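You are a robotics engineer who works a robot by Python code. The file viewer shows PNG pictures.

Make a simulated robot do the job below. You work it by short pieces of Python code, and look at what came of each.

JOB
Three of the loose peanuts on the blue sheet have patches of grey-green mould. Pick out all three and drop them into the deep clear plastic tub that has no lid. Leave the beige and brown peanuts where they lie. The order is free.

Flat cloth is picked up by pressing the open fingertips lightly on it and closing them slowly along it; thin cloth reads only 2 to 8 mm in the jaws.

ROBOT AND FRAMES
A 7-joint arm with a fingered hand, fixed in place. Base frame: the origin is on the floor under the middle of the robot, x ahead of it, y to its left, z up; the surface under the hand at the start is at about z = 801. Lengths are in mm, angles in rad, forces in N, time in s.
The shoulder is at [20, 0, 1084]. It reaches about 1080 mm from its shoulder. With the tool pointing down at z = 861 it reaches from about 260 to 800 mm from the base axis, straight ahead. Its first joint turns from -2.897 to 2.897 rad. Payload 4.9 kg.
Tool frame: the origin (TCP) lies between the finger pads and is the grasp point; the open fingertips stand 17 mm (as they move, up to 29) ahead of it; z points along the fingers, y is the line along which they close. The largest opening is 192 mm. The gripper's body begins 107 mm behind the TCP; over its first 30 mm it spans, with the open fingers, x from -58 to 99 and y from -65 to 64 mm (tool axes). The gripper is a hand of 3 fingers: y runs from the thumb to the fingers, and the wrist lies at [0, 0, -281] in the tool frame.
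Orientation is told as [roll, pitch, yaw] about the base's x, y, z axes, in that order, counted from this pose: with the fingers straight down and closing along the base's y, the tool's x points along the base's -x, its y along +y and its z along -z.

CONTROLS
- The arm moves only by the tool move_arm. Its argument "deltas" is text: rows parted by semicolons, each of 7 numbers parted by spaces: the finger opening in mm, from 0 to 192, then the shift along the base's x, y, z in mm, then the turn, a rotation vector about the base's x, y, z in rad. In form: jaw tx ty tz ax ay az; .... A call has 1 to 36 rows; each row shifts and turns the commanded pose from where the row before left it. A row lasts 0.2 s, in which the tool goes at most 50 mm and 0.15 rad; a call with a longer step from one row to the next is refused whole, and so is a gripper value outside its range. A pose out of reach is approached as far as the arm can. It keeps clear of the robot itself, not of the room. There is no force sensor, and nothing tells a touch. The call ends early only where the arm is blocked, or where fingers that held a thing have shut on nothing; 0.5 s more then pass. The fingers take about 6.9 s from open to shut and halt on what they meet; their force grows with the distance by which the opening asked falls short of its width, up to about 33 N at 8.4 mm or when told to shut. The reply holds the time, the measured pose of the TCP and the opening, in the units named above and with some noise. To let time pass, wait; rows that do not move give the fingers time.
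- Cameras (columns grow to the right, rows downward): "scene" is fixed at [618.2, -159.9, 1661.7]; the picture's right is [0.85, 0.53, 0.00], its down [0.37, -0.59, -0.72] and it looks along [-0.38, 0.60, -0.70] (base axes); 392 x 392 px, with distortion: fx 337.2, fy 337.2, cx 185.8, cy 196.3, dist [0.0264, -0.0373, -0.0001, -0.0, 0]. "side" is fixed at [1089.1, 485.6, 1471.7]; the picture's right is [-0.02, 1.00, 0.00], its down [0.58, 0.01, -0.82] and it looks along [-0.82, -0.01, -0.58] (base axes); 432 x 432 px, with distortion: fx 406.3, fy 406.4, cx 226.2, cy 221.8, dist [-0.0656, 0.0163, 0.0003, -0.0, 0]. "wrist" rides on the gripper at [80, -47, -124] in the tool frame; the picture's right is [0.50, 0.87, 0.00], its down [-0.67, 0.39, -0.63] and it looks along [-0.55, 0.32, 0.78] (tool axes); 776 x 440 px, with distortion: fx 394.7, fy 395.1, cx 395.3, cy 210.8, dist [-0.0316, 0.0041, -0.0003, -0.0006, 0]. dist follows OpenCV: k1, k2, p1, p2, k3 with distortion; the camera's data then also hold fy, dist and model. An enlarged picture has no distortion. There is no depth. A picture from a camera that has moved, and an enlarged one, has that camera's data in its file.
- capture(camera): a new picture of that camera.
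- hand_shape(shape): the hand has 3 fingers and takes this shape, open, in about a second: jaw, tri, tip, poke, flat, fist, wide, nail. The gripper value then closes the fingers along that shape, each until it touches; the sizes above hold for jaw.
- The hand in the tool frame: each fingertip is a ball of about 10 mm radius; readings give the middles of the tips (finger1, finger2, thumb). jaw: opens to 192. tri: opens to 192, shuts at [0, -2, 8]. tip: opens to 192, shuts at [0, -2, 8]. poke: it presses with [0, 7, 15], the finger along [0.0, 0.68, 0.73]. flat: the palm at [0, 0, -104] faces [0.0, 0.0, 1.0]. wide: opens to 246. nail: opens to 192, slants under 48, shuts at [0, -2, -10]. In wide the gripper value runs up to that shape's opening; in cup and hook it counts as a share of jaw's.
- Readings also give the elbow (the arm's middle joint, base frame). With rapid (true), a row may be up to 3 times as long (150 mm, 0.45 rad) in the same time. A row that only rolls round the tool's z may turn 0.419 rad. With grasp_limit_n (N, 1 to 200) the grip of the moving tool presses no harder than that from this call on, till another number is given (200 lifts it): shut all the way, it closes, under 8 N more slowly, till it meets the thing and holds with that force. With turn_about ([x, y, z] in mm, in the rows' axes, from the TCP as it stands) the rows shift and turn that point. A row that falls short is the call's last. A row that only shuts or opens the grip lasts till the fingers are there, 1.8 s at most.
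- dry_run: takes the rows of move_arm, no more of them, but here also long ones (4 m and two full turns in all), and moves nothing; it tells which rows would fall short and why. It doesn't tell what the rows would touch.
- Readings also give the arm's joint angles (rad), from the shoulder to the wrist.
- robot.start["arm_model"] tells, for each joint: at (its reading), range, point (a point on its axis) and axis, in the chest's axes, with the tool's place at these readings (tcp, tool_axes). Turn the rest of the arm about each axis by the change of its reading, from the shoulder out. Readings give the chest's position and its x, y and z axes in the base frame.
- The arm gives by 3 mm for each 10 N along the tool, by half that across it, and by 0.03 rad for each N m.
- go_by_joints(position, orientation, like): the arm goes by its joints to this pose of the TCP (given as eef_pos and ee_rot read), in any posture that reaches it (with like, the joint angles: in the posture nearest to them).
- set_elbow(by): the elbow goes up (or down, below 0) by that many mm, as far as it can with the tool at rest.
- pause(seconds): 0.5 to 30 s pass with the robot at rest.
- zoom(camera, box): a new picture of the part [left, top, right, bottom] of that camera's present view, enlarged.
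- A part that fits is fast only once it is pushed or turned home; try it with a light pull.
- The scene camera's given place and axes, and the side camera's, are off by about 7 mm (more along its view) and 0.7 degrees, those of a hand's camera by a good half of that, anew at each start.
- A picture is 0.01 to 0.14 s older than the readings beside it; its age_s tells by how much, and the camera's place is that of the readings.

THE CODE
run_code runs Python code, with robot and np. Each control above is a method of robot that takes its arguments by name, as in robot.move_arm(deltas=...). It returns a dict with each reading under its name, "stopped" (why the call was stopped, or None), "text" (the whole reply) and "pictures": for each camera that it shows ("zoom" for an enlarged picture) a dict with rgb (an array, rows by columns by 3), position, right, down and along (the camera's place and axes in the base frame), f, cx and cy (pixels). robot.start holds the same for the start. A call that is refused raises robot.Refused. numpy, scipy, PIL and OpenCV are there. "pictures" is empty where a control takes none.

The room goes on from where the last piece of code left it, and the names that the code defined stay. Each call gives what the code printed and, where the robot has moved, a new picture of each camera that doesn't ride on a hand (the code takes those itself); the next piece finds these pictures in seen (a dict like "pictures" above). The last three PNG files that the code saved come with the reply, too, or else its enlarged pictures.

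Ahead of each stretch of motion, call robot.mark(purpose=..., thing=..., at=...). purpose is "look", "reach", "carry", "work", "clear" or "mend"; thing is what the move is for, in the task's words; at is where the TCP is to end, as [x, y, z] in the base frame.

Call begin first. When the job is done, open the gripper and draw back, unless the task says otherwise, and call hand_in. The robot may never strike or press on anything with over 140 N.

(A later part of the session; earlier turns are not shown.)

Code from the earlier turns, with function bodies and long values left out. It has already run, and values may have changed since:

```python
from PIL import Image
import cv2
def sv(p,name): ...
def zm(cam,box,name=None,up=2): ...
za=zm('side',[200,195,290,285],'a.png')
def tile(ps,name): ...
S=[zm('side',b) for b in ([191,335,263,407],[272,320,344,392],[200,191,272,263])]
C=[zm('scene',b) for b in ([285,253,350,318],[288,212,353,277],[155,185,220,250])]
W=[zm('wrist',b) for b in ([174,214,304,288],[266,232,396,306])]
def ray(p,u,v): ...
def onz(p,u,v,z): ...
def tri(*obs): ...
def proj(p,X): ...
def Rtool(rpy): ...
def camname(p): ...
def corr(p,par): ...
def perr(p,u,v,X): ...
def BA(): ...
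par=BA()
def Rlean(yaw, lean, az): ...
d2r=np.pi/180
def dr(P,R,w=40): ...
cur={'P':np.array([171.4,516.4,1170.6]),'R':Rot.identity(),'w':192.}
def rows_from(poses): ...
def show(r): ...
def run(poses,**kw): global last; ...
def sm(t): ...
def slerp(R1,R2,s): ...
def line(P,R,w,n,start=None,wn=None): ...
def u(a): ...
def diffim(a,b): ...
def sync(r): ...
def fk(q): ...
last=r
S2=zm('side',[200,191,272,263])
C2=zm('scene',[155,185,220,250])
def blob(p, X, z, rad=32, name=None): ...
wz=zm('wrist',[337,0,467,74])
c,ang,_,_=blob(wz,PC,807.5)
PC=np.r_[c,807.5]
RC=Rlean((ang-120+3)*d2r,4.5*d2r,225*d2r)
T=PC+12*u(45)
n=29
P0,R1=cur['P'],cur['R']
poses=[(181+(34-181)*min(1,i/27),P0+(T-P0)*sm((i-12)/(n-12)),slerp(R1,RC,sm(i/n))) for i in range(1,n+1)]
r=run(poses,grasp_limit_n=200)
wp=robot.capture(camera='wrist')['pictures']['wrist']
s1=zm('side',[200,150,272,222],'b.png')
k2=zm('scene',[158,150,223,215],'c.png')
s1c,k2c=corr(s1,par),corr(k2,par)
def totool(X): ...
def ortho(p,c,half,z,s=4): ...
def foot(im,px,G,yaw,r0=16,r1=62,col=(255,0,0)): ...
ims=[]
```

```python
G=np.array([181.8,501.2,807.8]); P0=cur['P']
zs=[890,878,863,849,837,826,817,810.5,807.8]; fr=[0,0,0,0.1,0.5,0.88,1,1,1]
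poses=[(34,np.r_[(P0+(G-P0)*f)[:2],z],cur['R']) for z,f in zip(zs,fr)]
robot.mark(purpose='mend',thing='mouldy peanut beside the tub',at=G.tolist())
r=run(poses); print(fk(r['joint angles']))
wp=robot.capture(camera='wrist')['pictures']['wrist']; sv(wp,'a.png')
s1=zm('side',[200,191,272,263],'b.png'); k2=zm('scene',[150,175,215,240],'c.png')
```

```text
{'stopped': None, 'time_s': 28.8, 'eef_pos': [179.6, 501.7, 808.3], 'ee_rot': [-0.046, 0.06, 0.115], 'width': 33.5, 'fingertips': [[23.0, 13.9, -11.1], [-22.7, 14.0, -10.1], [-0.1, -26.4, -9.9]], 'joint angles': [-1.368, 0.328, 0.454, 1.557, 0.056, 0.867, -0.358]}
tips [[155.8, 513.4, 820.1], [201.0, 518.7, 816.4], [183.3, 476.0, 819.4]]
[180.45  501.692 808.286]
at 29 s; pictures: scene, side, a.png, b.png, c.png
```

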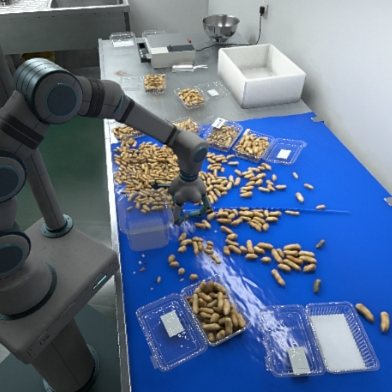

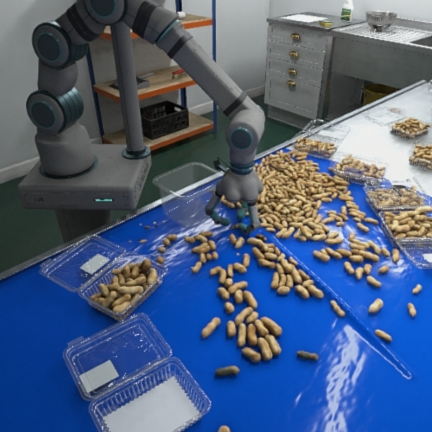

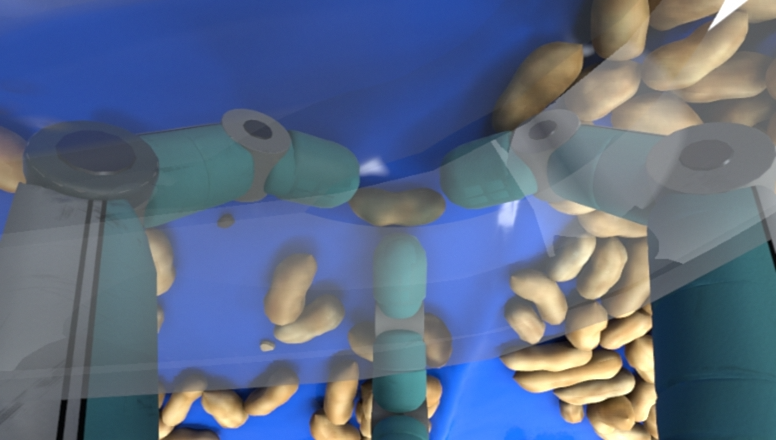

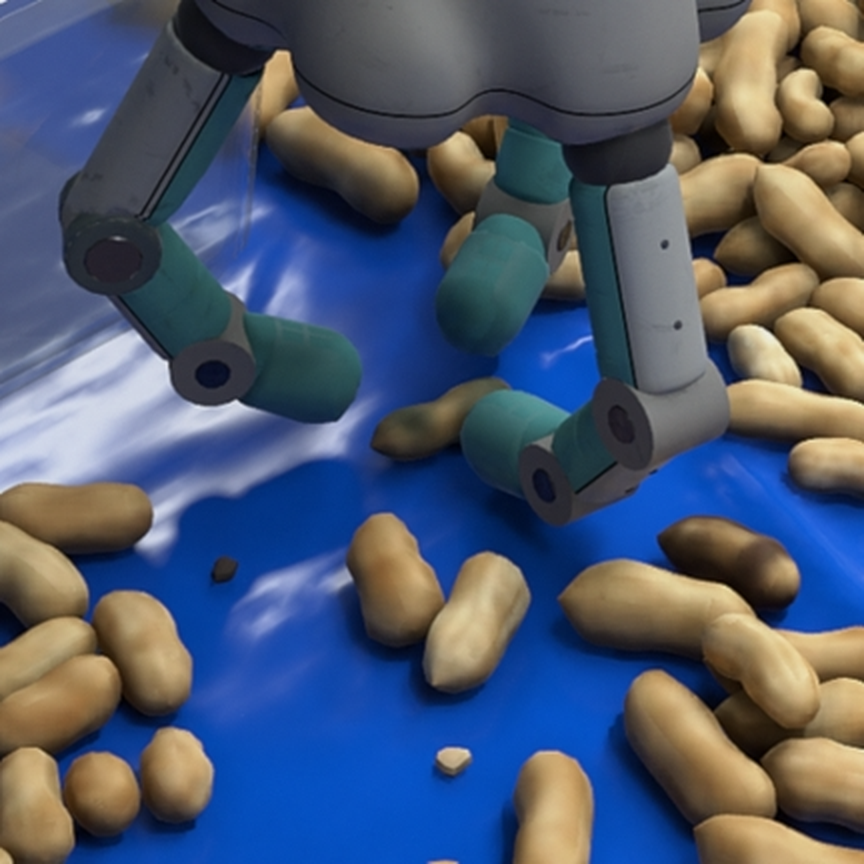

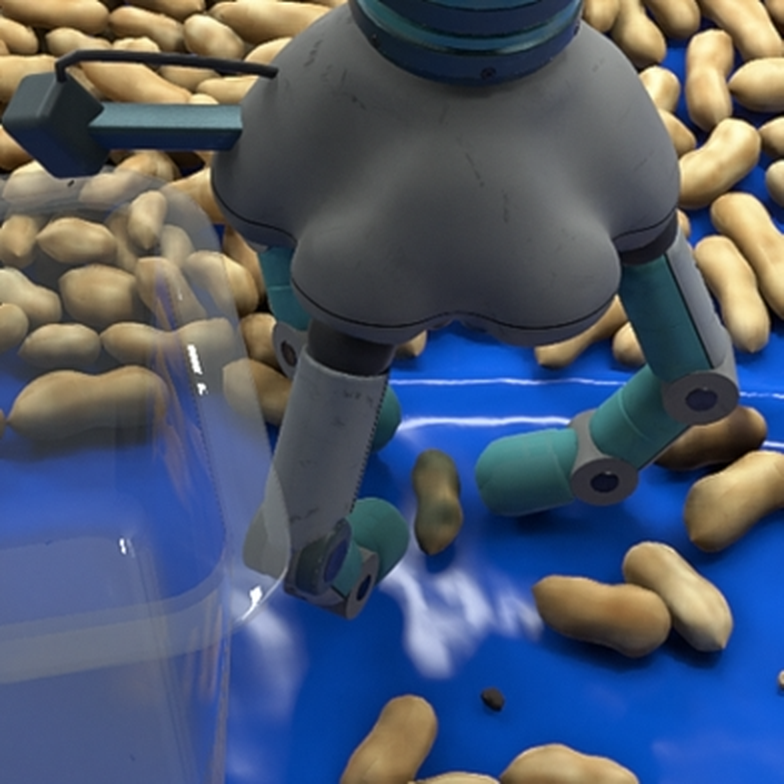

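```python
G=np.array([188.5,501.8,800.5]); P0,R1=cur['P'],cur['R']; RC=Rlean(5.5*d2r,3*d2r,225*d2r)
poses=[(34,np.r_[(P0+(G-P0)*f)[:2],z],slerp(R1,RC,f)) for z,f in zip((806.5,803.5,800.5),(0.5,0.95,1))]
robot.mark(purpose='mend',thing='mouldy peanut beside the tub',at=G.tolist())
r=run(poses+[(34,G,RC),(0,G,RC)],grasp_limit_n=5); print(fk(r['joint angles']))
k3=zm('wrist',[270,130,530,280],'a.png',1)
s1=zm('side',[200,191,272,263],'b.png'); k2=zm('scene',[150,175,215,240],'c.png')
```

```text
{'stopped': None, 'time_s': 31.2, 'eef_pos': [187.4, 503.1, 800.5], 'ee_rot': [-0.036, 0.038, 0.098], 'width': 16.7, 'fingertips': [[14.0, 7.8, -11.7], [-15.6, 7.6, -12.0], [0.9, -15.8, -12.5]], 'joint angles': [-1.363, 0.33, 0.464, 1.564, 0.035, 0.831, -0.33]}
tips [[173.1, 510.0, 812.4], [202.6, 512.7, 811.6], [188.5, 487.8, 813.6]]
[188.07  501.899 800.709]
at 31 s; pictures: scene, side, a.png, b.png, c.png
```

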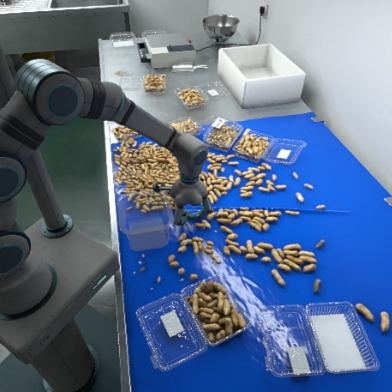

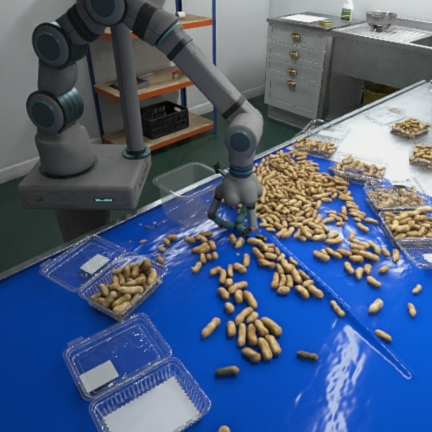

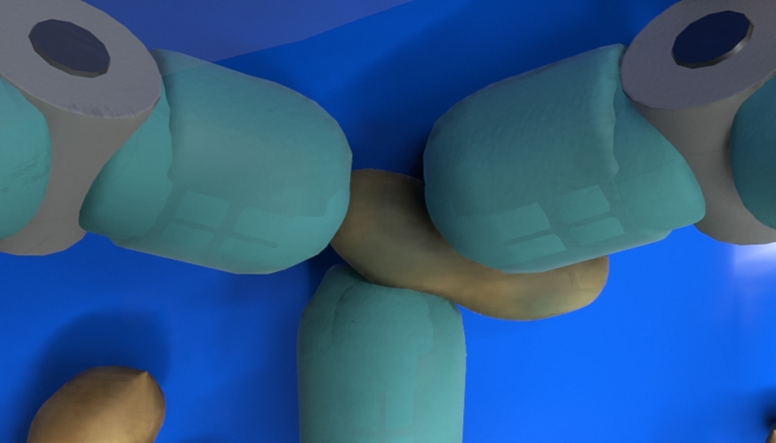

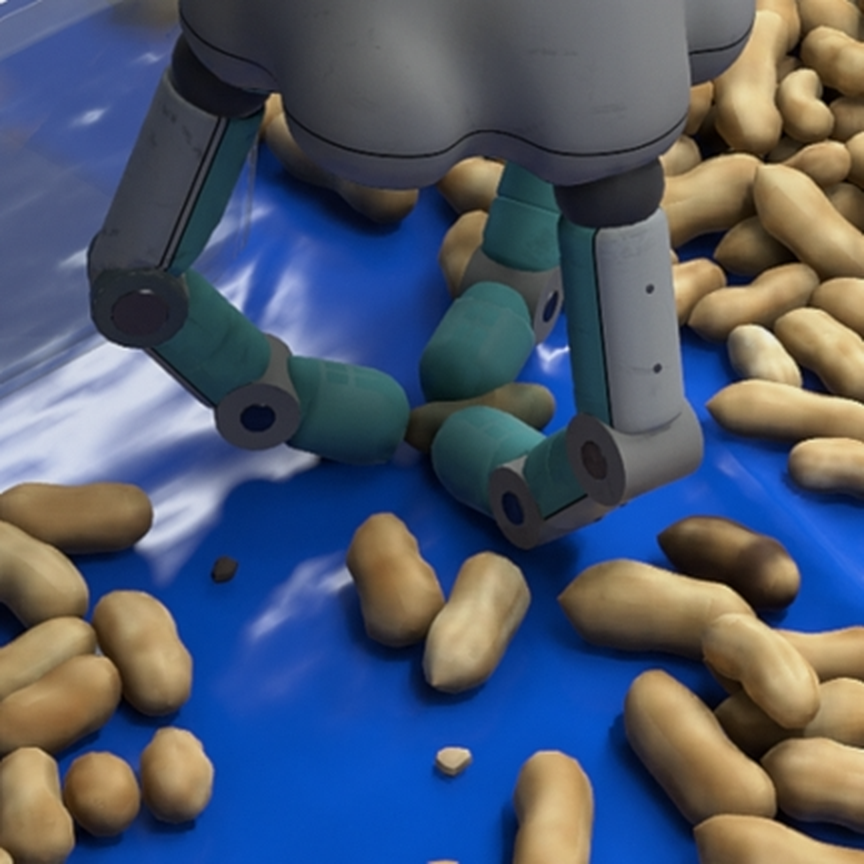

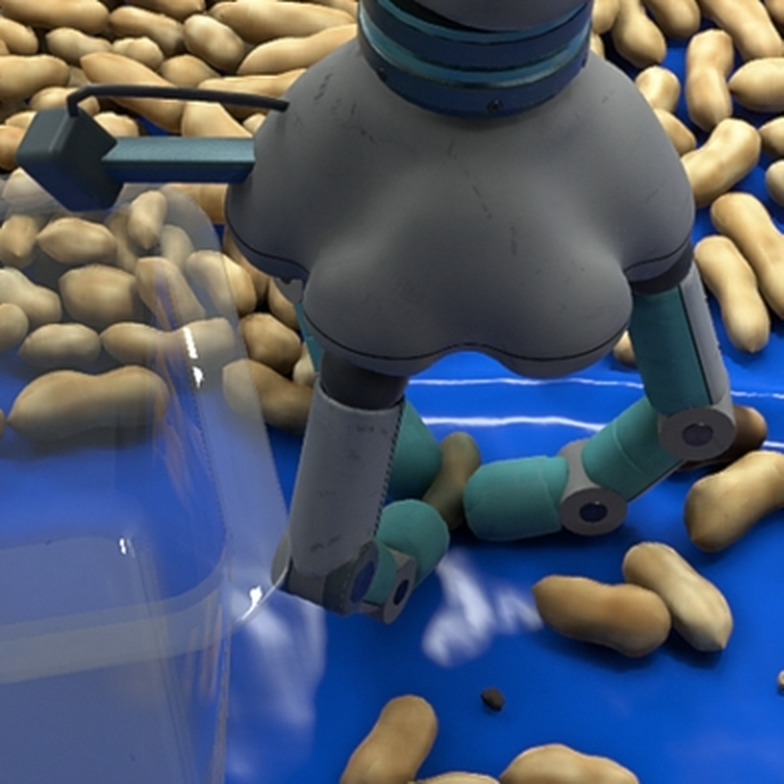

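```python
robot.mark(purpose='carry',thing='mouldy peanut beside the tub',at=[119.,375.,925.])
P=cur['P']
poses=[(0,P+np.array([0,0,dz])+o*u(45),cur['R']) for dz,o in ((4,0),(12,0),(20,0.5),(28,2))]
r=run(poses)
k3=zm('wrist',[270,130,530,280],'a.png',1)
s1=zm('side',[200,181,272,253],'b.png')
```

```text
{'stopped': None, 'time_s': 32.3, 'eef_pos': [190.7, 503.1, 826.8], 'ee_rot': [-0.036, 0.04, 0.097], 'width': 14.0, 'fingertips': [[13.7, 8.5, -11.1], [-13.4, 8.5, -11.2], [-0.1, -15.5, -10.5]], 'joint angles': [-1.361, 0.295, 0.443, 1.569, 0.033, 0.88, -0.33]}
tips [[176.6, 510.7, 838.1], [203.6, 513.3, 837.1], [192.7, 488.1, 837.8]]
at 32 s; pictures: scene, side, a.png, b.png
```

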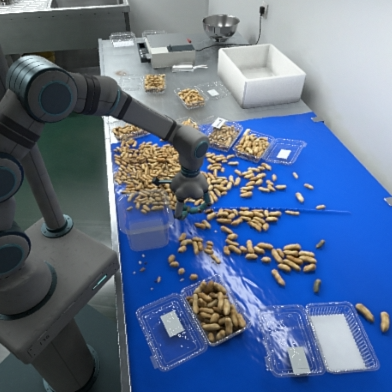

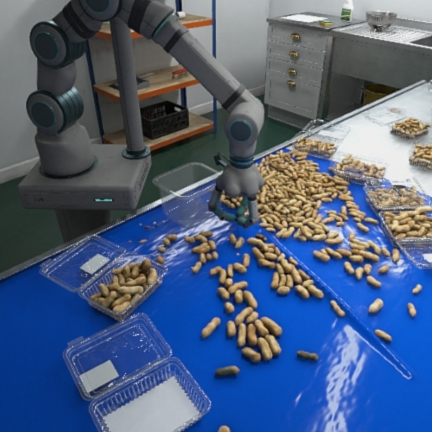

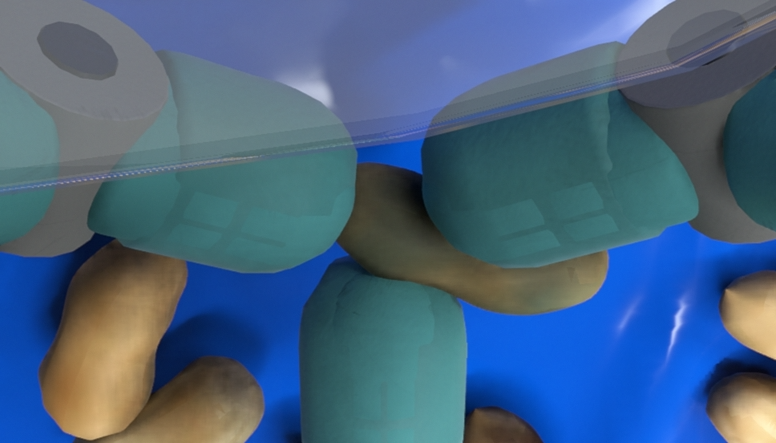

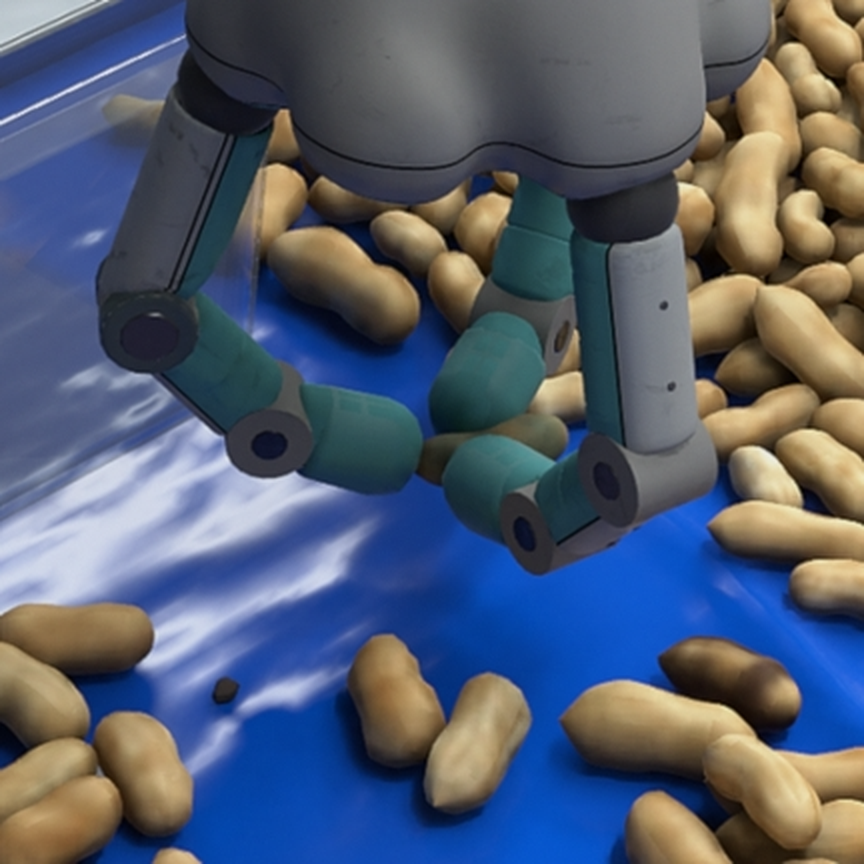

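```python
from scipy.interpolate import PchipInterpolator
def path(pts,R,w,n,rs=(0,1),wn=None):
    pts=np.array([cur['P']]+[np.array(p,float) for p in pts]); s=np.r_[0,np.cumsum(np.linalg.norm(np.diff(pts,axis=0),axis=1))]
    f=PchipInterpolator(s/s[-1],pts); w0=cur['w']; wn=wn or n
    return [(w0+(w-w0)*min(1,i/wn),f(sm(i/n)),slerp(cur['R'],R,sm((i/n-rs[0])/(rs[1]-rs[0])))) for i in range(1,n+1)]
DROP=np.array([119,372,925.])
poses=path([[197,510,848],[198,511,885],[192,502,930],[160,440,945],DROP],Rlean(0,0,0),0,15,rs=(0.45,1))
print(robot.dry_run(deltas=rows_from(poses))['text'])
robot.mark(purpose='carry',thing='mouldy peanut beside the tub',at=DROP.tolist())
r=run(poses)
wp=robot.capture(camera='wrist')['pictures']['wrist']; sv(wp,'a.png')
if r['stopped'] is None and r['width']>8 and np.linalg.norm(np.array(r['eef_pos'])-DROP)<6:
    robot.mark(purpose='clear',thing='mouldy peanut over the deep clear tub',at=DROP.tolist())
    r=run([(38,cur['P'],cur['R'])])
    wp=robot.capture(camera='wrist')['pictures']['wrist']; sv(wp,'b.png')
ts2=zm('side',[140,145,240,245]); tc2=zm('scene',[100,170,190,260]); tile([ts2,tc2],'c.png')
```

```text
every row is in reach
fingertips at the last pose, as now bent (base frame): [[105.0, 380.0, 935.0], [133.0, 380.0, 935.0], [119.0, 357.0, 935.0]]
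{'stopped': None, 'time_s': 35.7, 'eef_pos': [119.7, 373.1, 923.3], 'ee_rot': [-0.005, 0.002, 0.001], 'width': 13.8, 'fingertips': [[13.7, 8.5, -11.1], [-13.4, 8.5, -11.2], [-0.1, -15.5, -10.5]], 'joint angles': [-1.487, -0.265, 0.435, 2.056, 0.0, 0.922, -0.084]}
tips [[106.0, 381.6, 934.4], [133.1, 381.7, 934.4], [119.8, 357.7, 933.9]]
{'stopped': None, 'time_s': 36.8, 'eef_pos': [119.8, 373.3, 923.4], 'ee_rot': [-0.005, 0.002, 0.001], 'width': 36.8, 'fingertips': [[25.3, 14.6, -10.1], [-25.0, 14.4, -10.9], [-0.7, -29.8, -10.1]], 'joint angles': [-1.487, -0.265, 0.435, 2.054, 0.002, 0.922, -0.086]}
tips [[94.5, 387.9, 933.5], [144.8, 387.8, 934.2], [120.6, 343.6, 933.6]]
[(432, 432, 3), (432, 392, 3)]
at 37 s; pictures: scene, side, a.png, b.png, c.png
```

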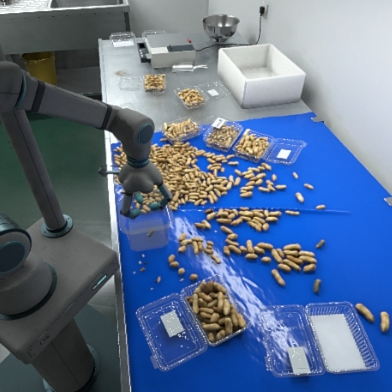

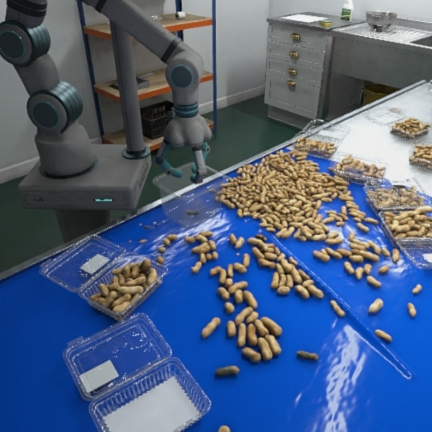

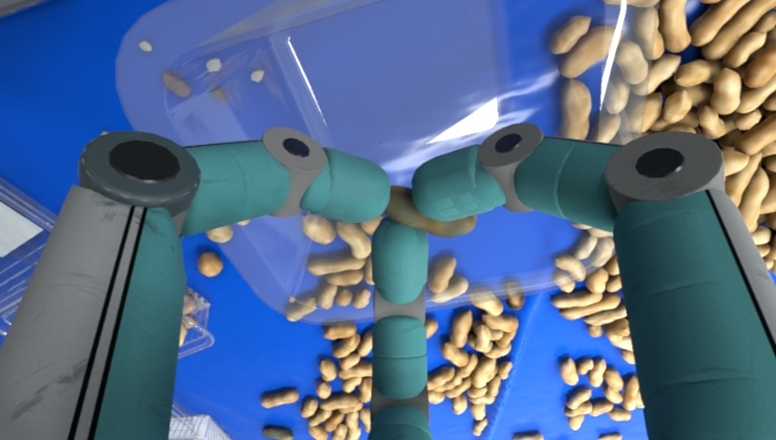

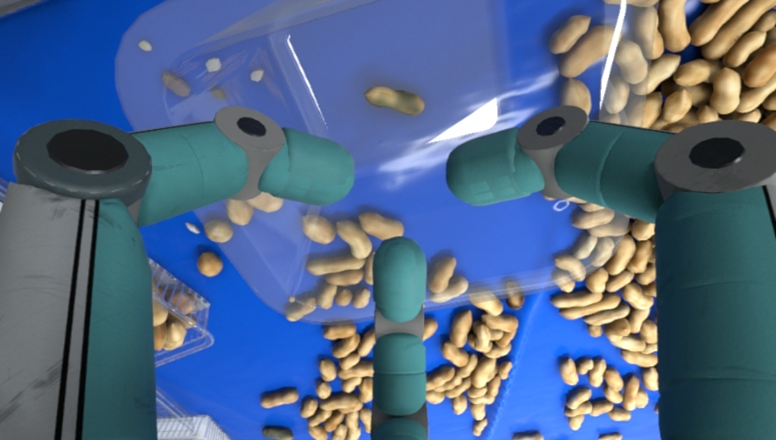

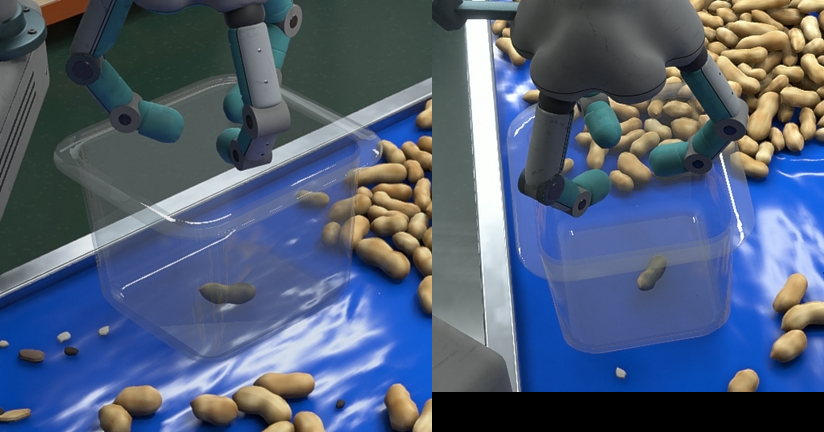

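```python
PA=np.array([645,480.5,810.]); PB=np.array([607.5,635.8,808.])
for p in (S[0],C[0],W[0]): print(blob(p,PA,810))
for p in (S[1],C[1],W[1]): print(blob(p,PB,808))
zf=zm('side',[165,262,335,432]); zf2=zm('side',[235,282,385,432])
im,px=ortho(zf,PA,110,810,3); foot(im,px,PA+11*u(98),-52,19,65); foot(im,px,PA-11*u(98),8,19,65,(0,255,0))
im2,px=ortho(zf2,PB,110,810,3); foot(im2,px,PB+9*u(73),40,19,65)
tile([{'rgb':im},{'rgb':im2}],'a.png')
def dr(P,R):
    print(np.round(P,1),robot.dry_run(deltas=rows_from([(38,np.array(P,float),R)]))['text'])
for z in (850,800):
    dr(np.r_[(PA-11*u(98))[:2],z],Rlean(8*d2r,0,0)); dr(np.r_[(PA+11*u(98))[:2],z],Rlean(-52*d2r,0,0))
```

```text
(array([644.2, 480.8]), 99.2, 45.1, 19.7)
(array([644.6, 480.8]), 96.4, 47.7, 16.3)
(array([643.8, 480.8]), 95.7, 45.2, 25.2)
(array([607.6, 635.5]), 76.5, 41.9, 17.4)
(array([607.7, 635.8]), 77.6, 44.5, 13.9)
(array([608.1, 636. ]), 71.3, 44.2, 20.9)
[(660, 660, 3), (660, 660, 3)]
[646.5 469.6 850. ] every row is in reach
fingertips at the last pose, as now bent (base frame): [[620.0, 480.0, 859.0], [670.0, 487.0, 860.0], [651.0, 441.0, 859.0]]
[643.5 491.4 850. ] every row is in reach
fingertips at the last pose, as now bent (base frame): [[640.0, 520.0, 859.0], [670.0, 480.0, 860.0], [621.0, 474.0, 859.0]]
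[646.5 469.6 800. ] every row is in reach
fingertips at the last pose, as now bent (base frame): [[620.0, 480.0, 809.0], [670.0, 487.0, 810.0], [651.0, 441.0, 809.0]]
[643.5 491.4 800. ] every row is in reach
fingertips at the last pose, as now bent (base frame): [[640.0, 520.0, 809.0], [670.0, 480.0, 810.0], [621.0, 474.0, 809.0]]
at 37 s; pictures: scene, side, a.png
```

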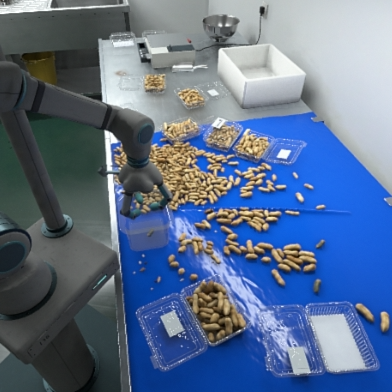

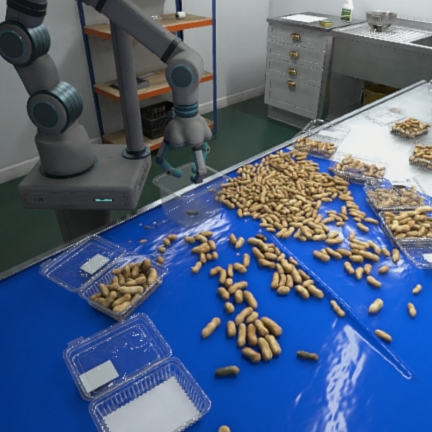

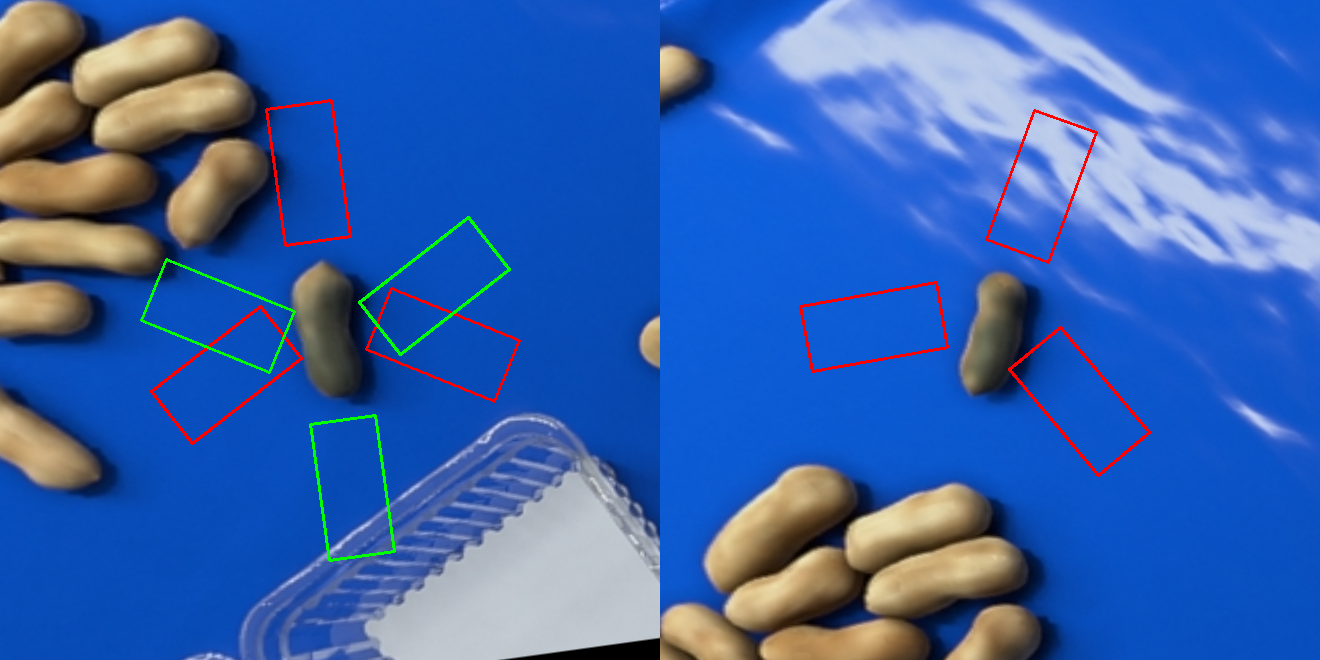

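```python
zs_=zm('side',[120,312,240,432]); zc_=zm('scene',[280,245,392,357])
rows=[]
for z in (830,840,850):
    a,_=ortho(zs_,[700,430],90,z,2.5); b,_=ortho(zc_,[700,430],90,z,2.5); c,_=ortho(W[0],[700,430],90,z,2.5)
    row=[]
    for im in (a,b,c):
        for k in range(0,450,50): cv2.line(im,(k,0),(k,449),(255,255,0),1); cv2.line(im,(0,k),(449,k),(255,255,0),1)
        row.append(im)
    rows.append(np.hstack(row))
Image.fromarray(np.vstack(rows)).save('a.png')
```

```text
at 37 s; pictures: a.png
```

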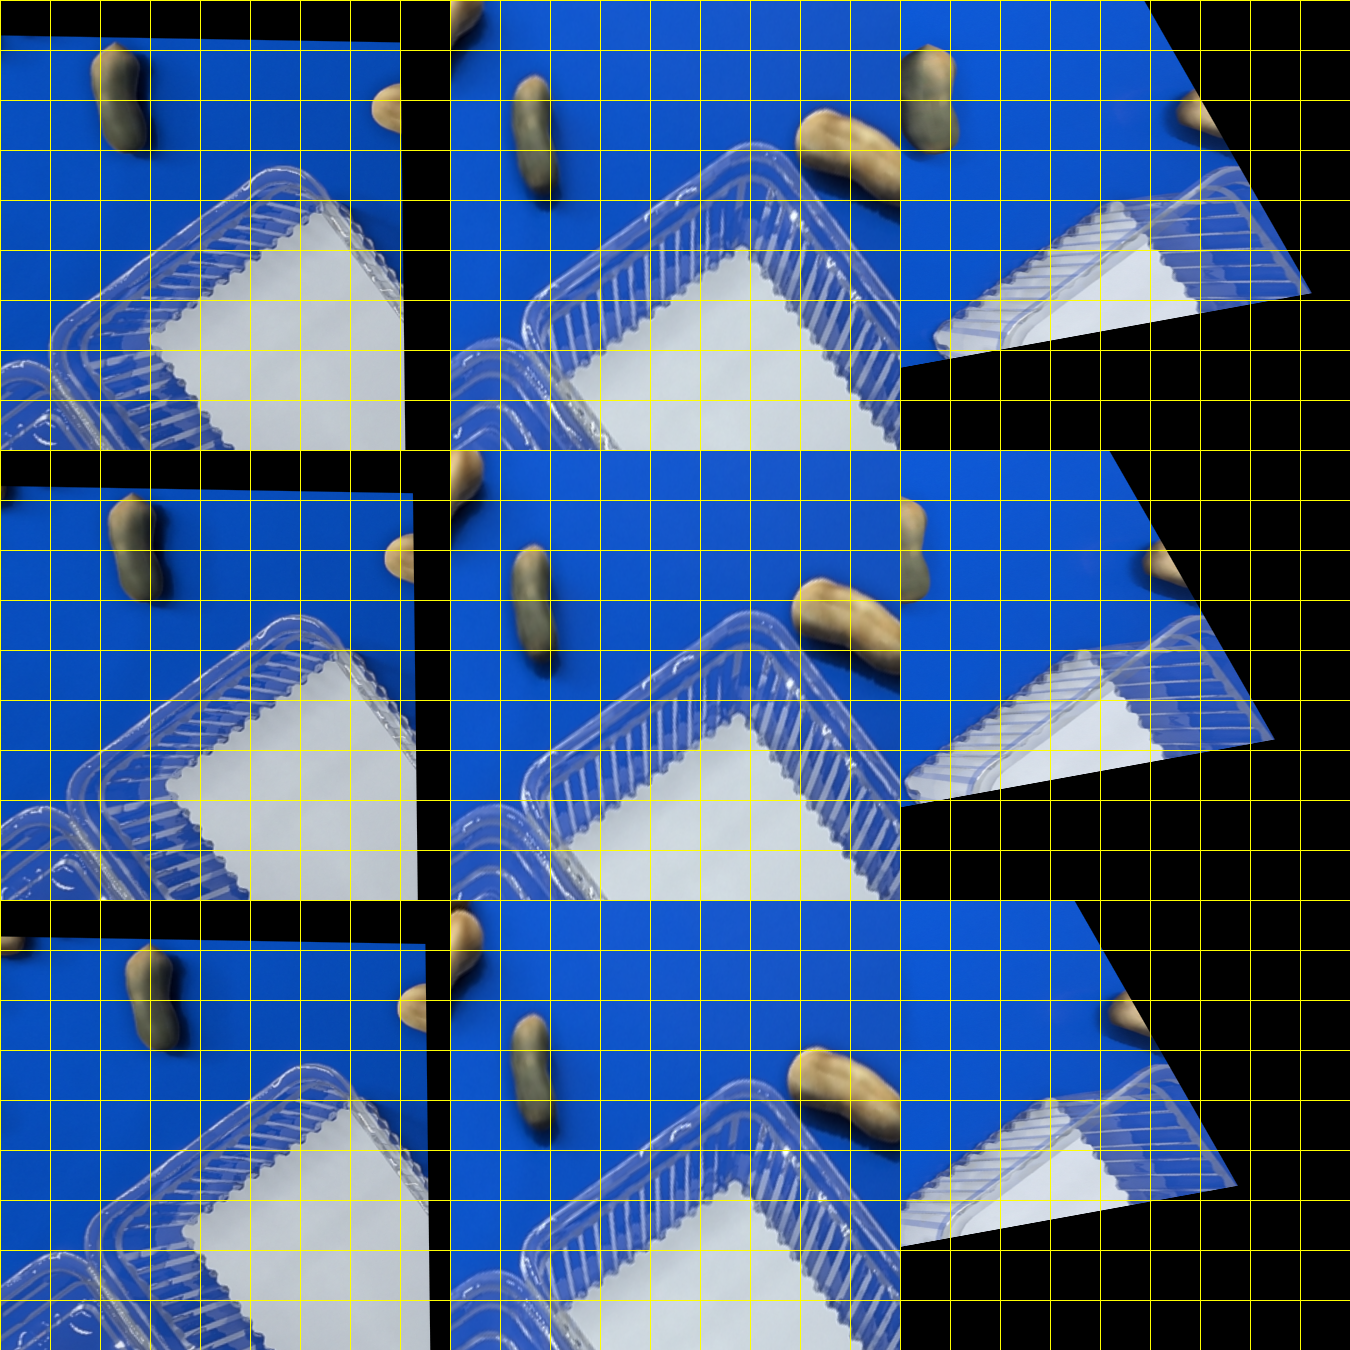

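```python
RA=Rlean(-48.5*d2r,0,0); GA=np.array([644,491.5,800.])
poses=path([[230,410,936],[560,488,895],[644,491.5,836]],RA,38,22)
t=robot.dry_run(deltas=rows_from(poses))['text']; print(t); assert 'every row' in t
robot.mark(purpose='reach',thing='second mouldy peanut',at=GA.tolist())
r=run(poses); print(fk(r['joint angles']))
wp=robot.capture(camera='wrist')['pictures']['wrist']; sv(wp,'a.png')
s1=zm('side',[165,290,295,420],'b.png'); k2=zm('scene',[270,225,370,325],'c.png')
print(proj(corr(wp,par),[642.5,503.9,810.4]),proj(corr(wp,par),PA))
```

```text
every row is in reach
fingertips at the last pose, as now bent (base frame): [[638.0, 519.0, 845.0], [671.0, 482.0, 846.0], [623.0, 472.0, 845.0]]
{'stopped': None, 'time_s': 41.4, 'eef_pos': [640.3, 490.7, 836.4], 'ee_rot': [0.001, -0.002, -0.844], 'width': 36.8, 'fingertips': [[25.3, 14.6, -10.1], [-25.0, 14.4, -10.9], [-0.7, -29.8, -10.1]], 'joint angles': [-0.756, 1.45, -0.148, 0.356, -0.002, 1.482, 0.03]}
tips [[634.4, 519.3, 846.5], [667.7, 481.6, 847.4], [618.5, 470.4, 846.5]]
[640.644 490.58  837.338]
[429.358 147.982] [379.361 167.087]
at 41 s; pictures: scene, side, a.png, b.png, c.png
```

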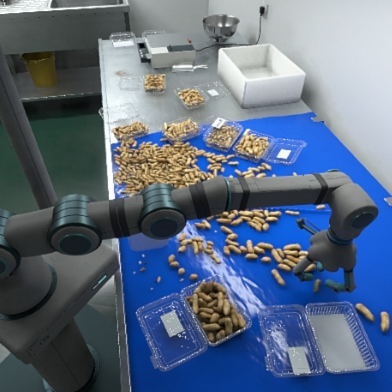

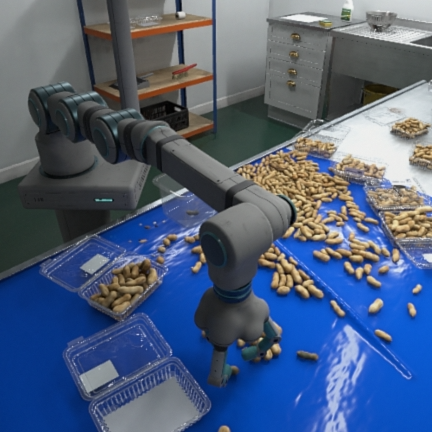

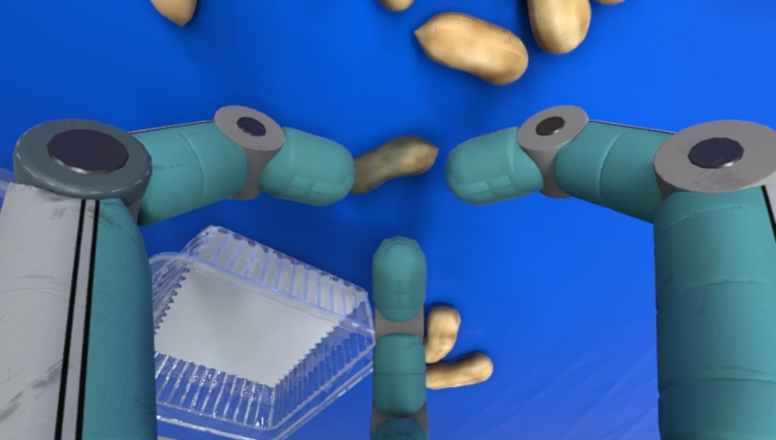

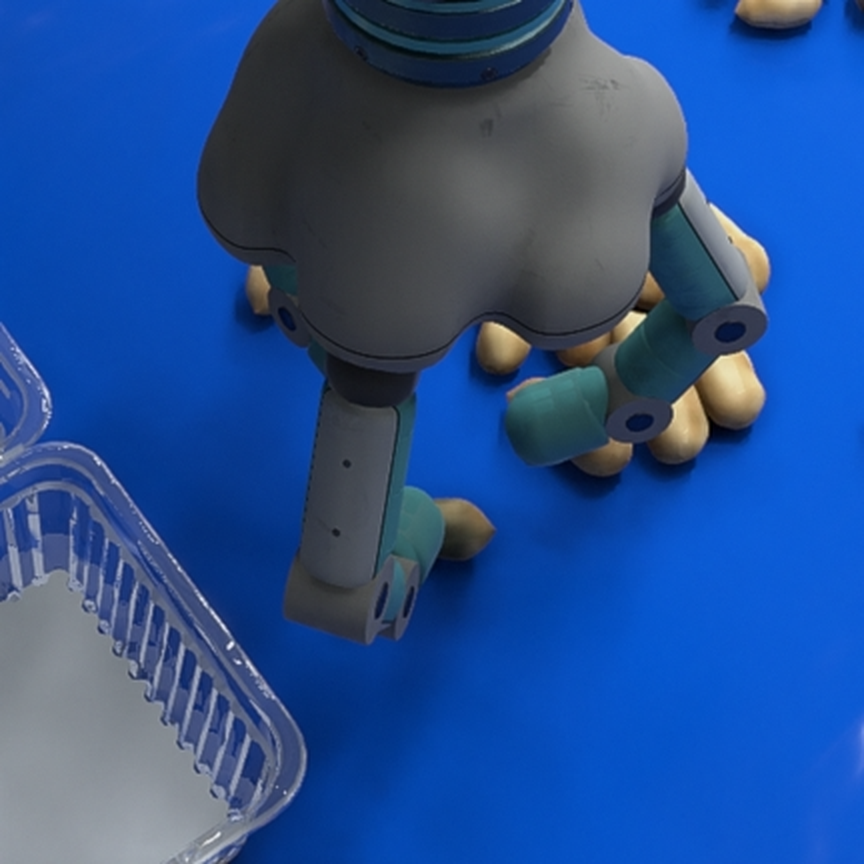

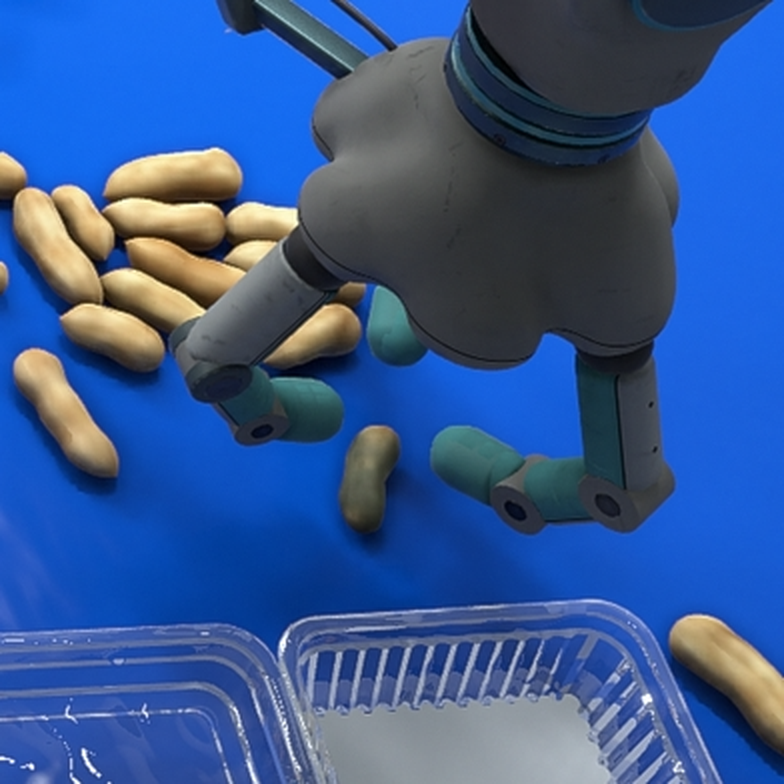

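```python
s1c,k2c,wc=corr(s1,par),corr(k2,par),corr(wp,par)
print('f1 tip',tri((s1c,536/2,427/2),(k2c,397/2,337/2)),'f2 tip',tri((s1c,405/2,522/2),(k2c,458/2,453/2)))
print('tip',onz(wc,438,149,810),'lobe',onz(wc,411,155,810),'waist',onz(wc,383,165,810),'nb',onz(wc,528,60,810),onz(wc,505,85,810))
print('clam',onz(wc,373,335,842),onz(wc,300,297,842))
print([proj(wc,np.array(last['eef_pos'])+Rtool(last['ee_rot'])@np.array(t)) for t in last['fingertips']])
```

```text
f1 tip (array([634.8, 515. , 847. ]), [0.5, 0.5]) f2 tip (array([666.8, 478.5, 848.4]), [0.2, 0.2])
tip [644.392 507.22  810.   ] lobe [643.567 495.475 810.   ] waist [644.508 482.38  810.   ] nb [618.539 548.163 810.   ] [625.359 538.629 810.   ]
clam [719.104 451.107 842.   ] [680.164 430.171 842.   ]
[array([475.095, 170.229]), array([398.545, 262.991]), array([320.202, 171.581])]
at 41 s; pictures: none, as the robot has not moved
```

```python
RA=Rlean(-48.5*d2r,1.9*d2r,38*d2r); GA=np.array([644.8,495,799.8])
P0,R1=cur['P'],cur['R']
poses=[(38,np.r_[(P0+(GA-P0)*f)[:2],z],slerp(R1,RA,min(1,f*1.4))) for z,f in zip((833,826,817,809,803,799.8),(0.3,0.75,1,1,1,1))]
robot.mark(purpose='reach',thing='second mouldy peanut',at=GA.tolist())
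r=run(poses); print(fk(r['joint angles']))
wp=robot.capture(camera='wrist')['pictures']['wrist']; sv(wp,'a.png')
if r['stopped'] is None and np.linalg.norm(np.array(r['eef_pos'])-GA)<3:
    r=run([(0,GA,RA)],grasp_limit_n=5); print(fk(r['joint angles']))
k3=zm('wrist',[270,130,530,280],'b.png',1); k2=zm('scene',[270,225,370,325],'c.png')
```

```text
{'stopped': None, 'time_s': 42.9, 'eef_pos': [641.3, 494.4, 801.0], 'ee_rot': [0.032, -0.007, -0.846], 'width': 36.9, 'fingertips': [[25.3, 14.6, -10.1], [-25.0, 14.4, -10.9], [-0.7, -29.8, -10.1]], 'joint angles': [-0.761, 1.421, -0.197, 0.567, -0.007, 1.321, 0.037]}
tips [[635.2, 522.9, 811.4], [668.3, 485.1, 812.5], [619.2, 474.0, 810.1]]
[640.955 494.463 801.241]
at 43 s; pictures: scene, side, a.png, b.png, c.png
```

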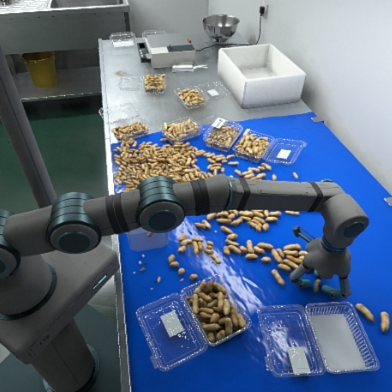

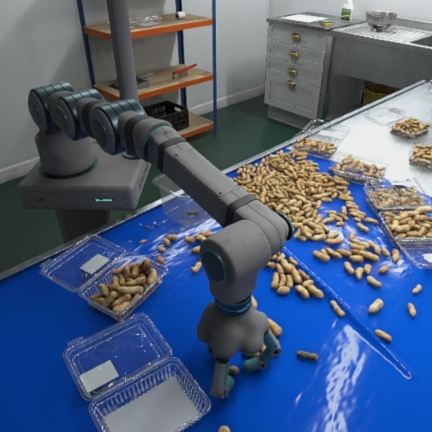

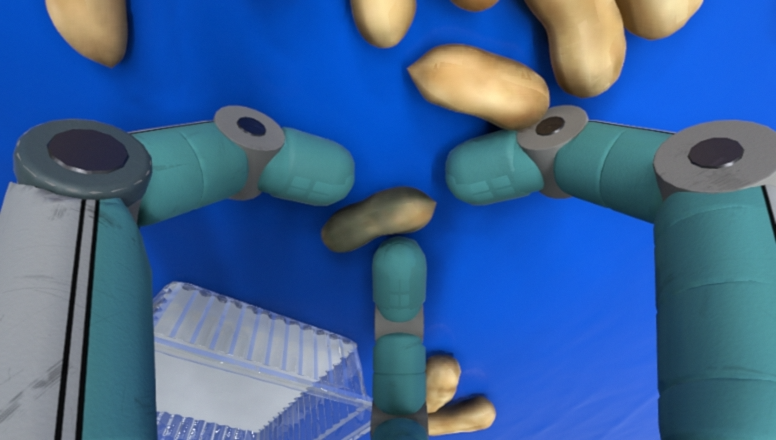

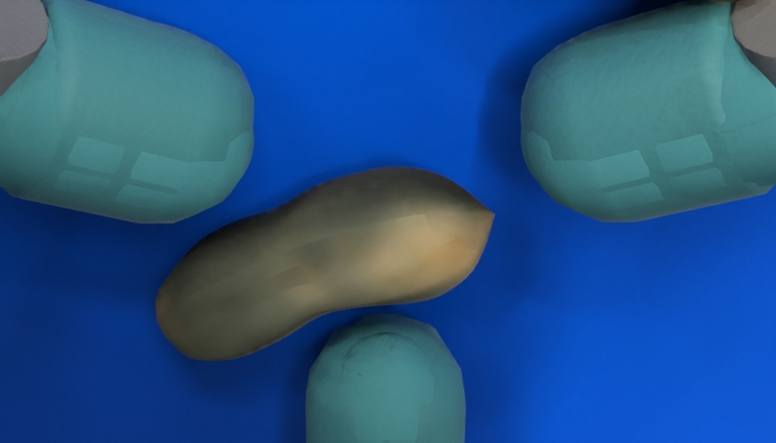

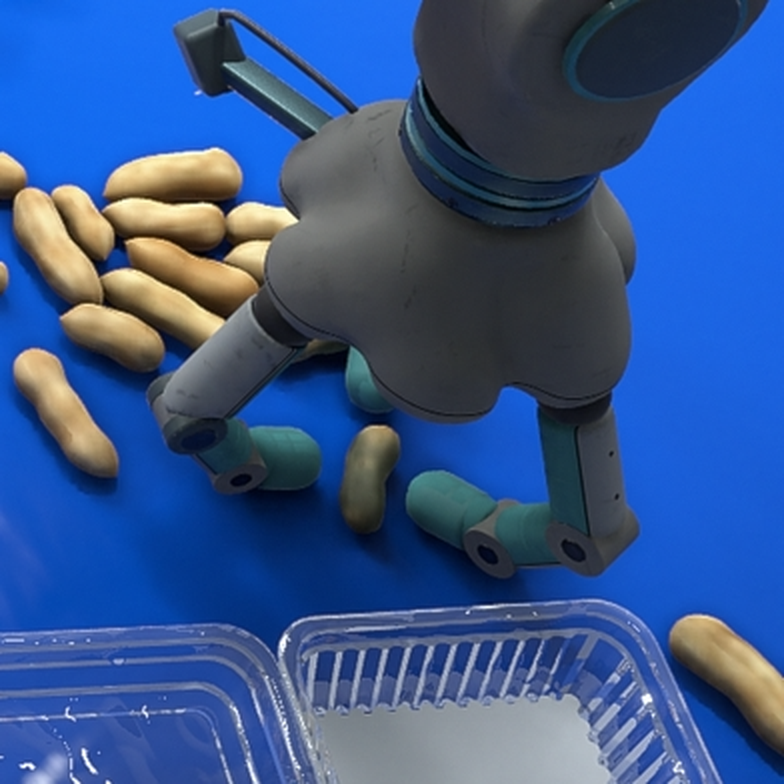

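```python
G=GA+np.array([2.2,0.3,-0.6])
r=run([(0,G,RA),(0,G,RA)],grasp_limit_n=5); print(fk(r['joint angles']))
k3=zm('wrist',[270,130,530,280],'a.png',1)
if r['width']>10:
    robot.mark(purpose='carry',thing='second mouldy peanut',at=DROP.tolist())
    r=run([(0,G+np.array([0,0,dz]),RA) for dz in (4,12,20,28)])
    k3=zm('wrist',[270,130,530,280],'b.png',1); k2=zm('scene',[270,225,370,325],'c.png')
```

```text
{'stopped': None, 'time_s': 43.7, 'eef_pos': [641.9, 493.3, 801.1], 'ee_rot': [0.032, -0.007, -0.846], 'width': 18.9, 'fingertips': [[16.1, 8.8, -9.8], [-17.4, 9.8, -9.6], [-0.4, -19.1, -11.4]], 'joint angles': [-0.759, 1.433, -0.199, 0.55, -0.007, 1.328, 0.035]}
tips [[637.5, 511.0, 811.1], [660.5, 486.6, 811.1], [627.6, 480.2, 811.9]]
[642.602 493.841 800.196]
{'stopped': None, 'time_s': 44.9, 'eef_pos': [642.6, 494.6, 827.9], 'ee_rot': [0.032, -0.007, -0.846], 'width': 15.8, 'fingertips': [[13.4, 6.7, -10.0], [-15.7, 9.7, -11.4], [0.2, -17.0, -10.9]], 'joint angles': [-0.759, 1.405, -0.208, 0.546, -0.007, 1.367, 0.035]}
tips [[638.4, 508.9, 838.0], [659.9, 489.1, 839.7], [629.4, 483.3, 838.2]]
at 45 s; pictures: scene, side, a.png, b.png, c.png
```

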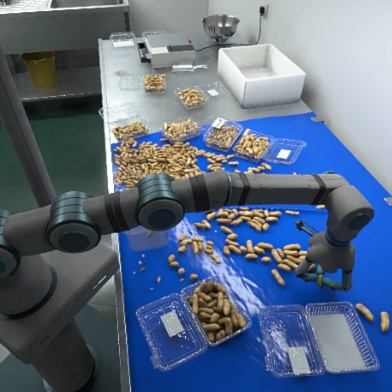

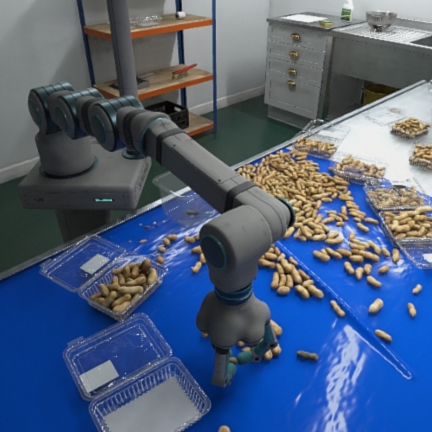

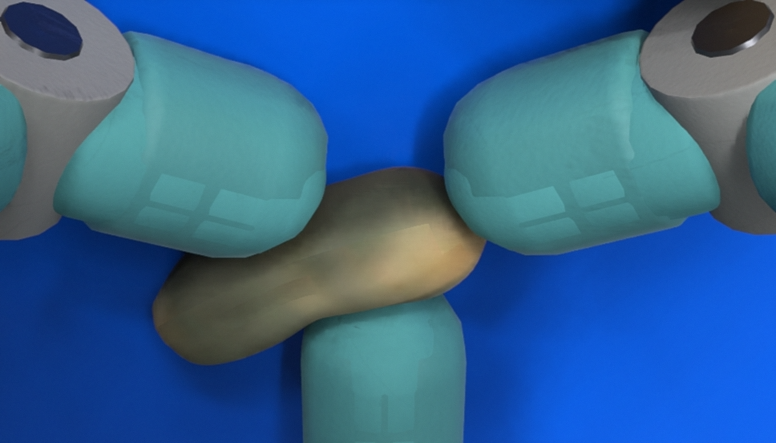

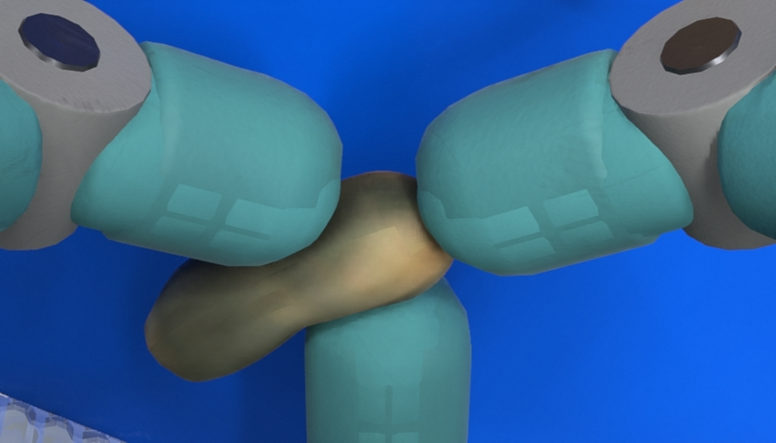

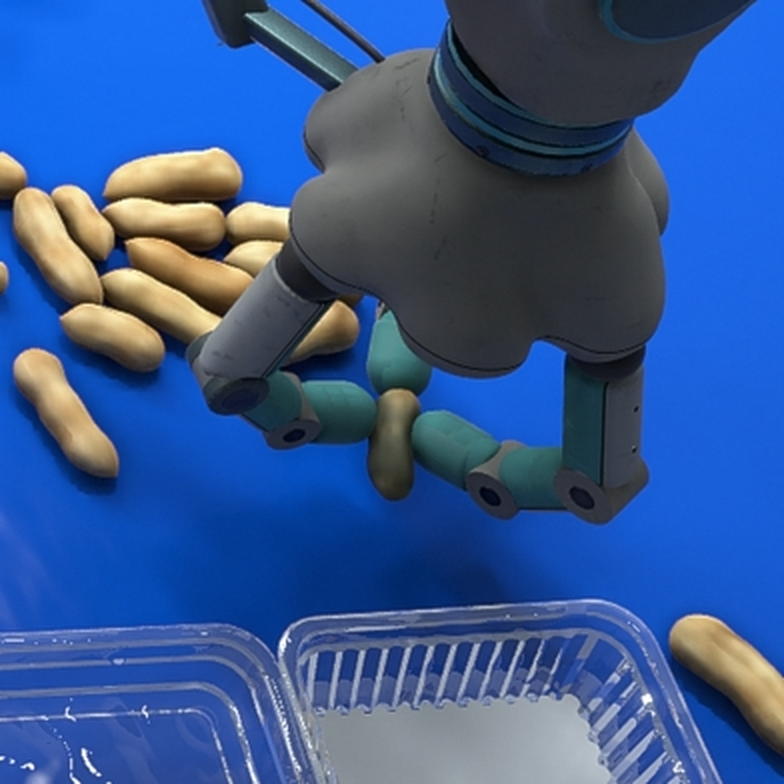

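```python
D2=np.array([116,366,926.])
poses=path([[590,480,890],[260,405,942],D2],Rlean(-5*d2r,0,0),0,22,rs=(0.15,1))
t=robot.dry_run(deltas=rows_from(poses))['text']; print(t); assert 'every row' in t
robot.mark(purpose='carry',thing='second mouldy peanut',at=D2.tolist())
r=run(poses)
if r['stopped'] is None and r['width']>8 and np.linalg.norm(np.array(r['eef_pos'])-D2)<9:
    robot.mark(purpose='clear',thing='second mouldy peanut over the deep clear tub',at=D2.tolist())
    r=run([(38,cur['P'],cur['R'])])
wp=robot.capture(camera='wrist')['pictures']['wrist']; sv(wp,'a.png')
ts2=zm('side',[140,145,240,245]); tc2=zm('scene',[100,170,190,260]); tile([ts2,tc2],'c.png')
```

```text
every row is in reach
fingertips at the last pose, as now bent (base frame): [[100.0, 373.0, 938.0], [128.0, 372.0, 938.0], [111.0, 348.0, 938.0]]
{'stopped': None, 'time_s': 49.7, 'eef_pos': [112.1, 365.3, 926.4], 'ee_rot': [0.004, -0.002, -0.081], 'width': 15.3, 'fingertips': [[13.7, 7.4, -10.1], [-15.7, 9.7, -11.4], [0.3, -17.6, -11.1]], 'joint angles': [-1.506, -0.106, 0.096, 2.269, -0.002, 0.88, 0.017]}
tips [[99.0, 373.7, 936.5], [128.5, 373.7, 937.9], [110.4, 347.7, 937.4]]
{'stopped': None, 'time_s': 50.9, 'eef_pos': [112.2, 365.2, 926.3], 'ee_rot': [0.004, 0.0, -0.081], 'width': 37.7, 'fingertips': [[24.8, 14.3, -9.3], [-24.8, 14.2, -11.4], [0.5, -29.0, -10.7]], 'joint angles': [-1.504, -0.106, 0.096, 2.269, 0.0, 0.88, 0.017]}
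tips [[88.6, 381.4, 935.7], [138.1, 377.3, 937.8], [109.4, 336.3, 936.9]]
[(432, 432, 3), (432, 392, 3)]
at 51 s; pictures: scene, side, a.png, c.png
```

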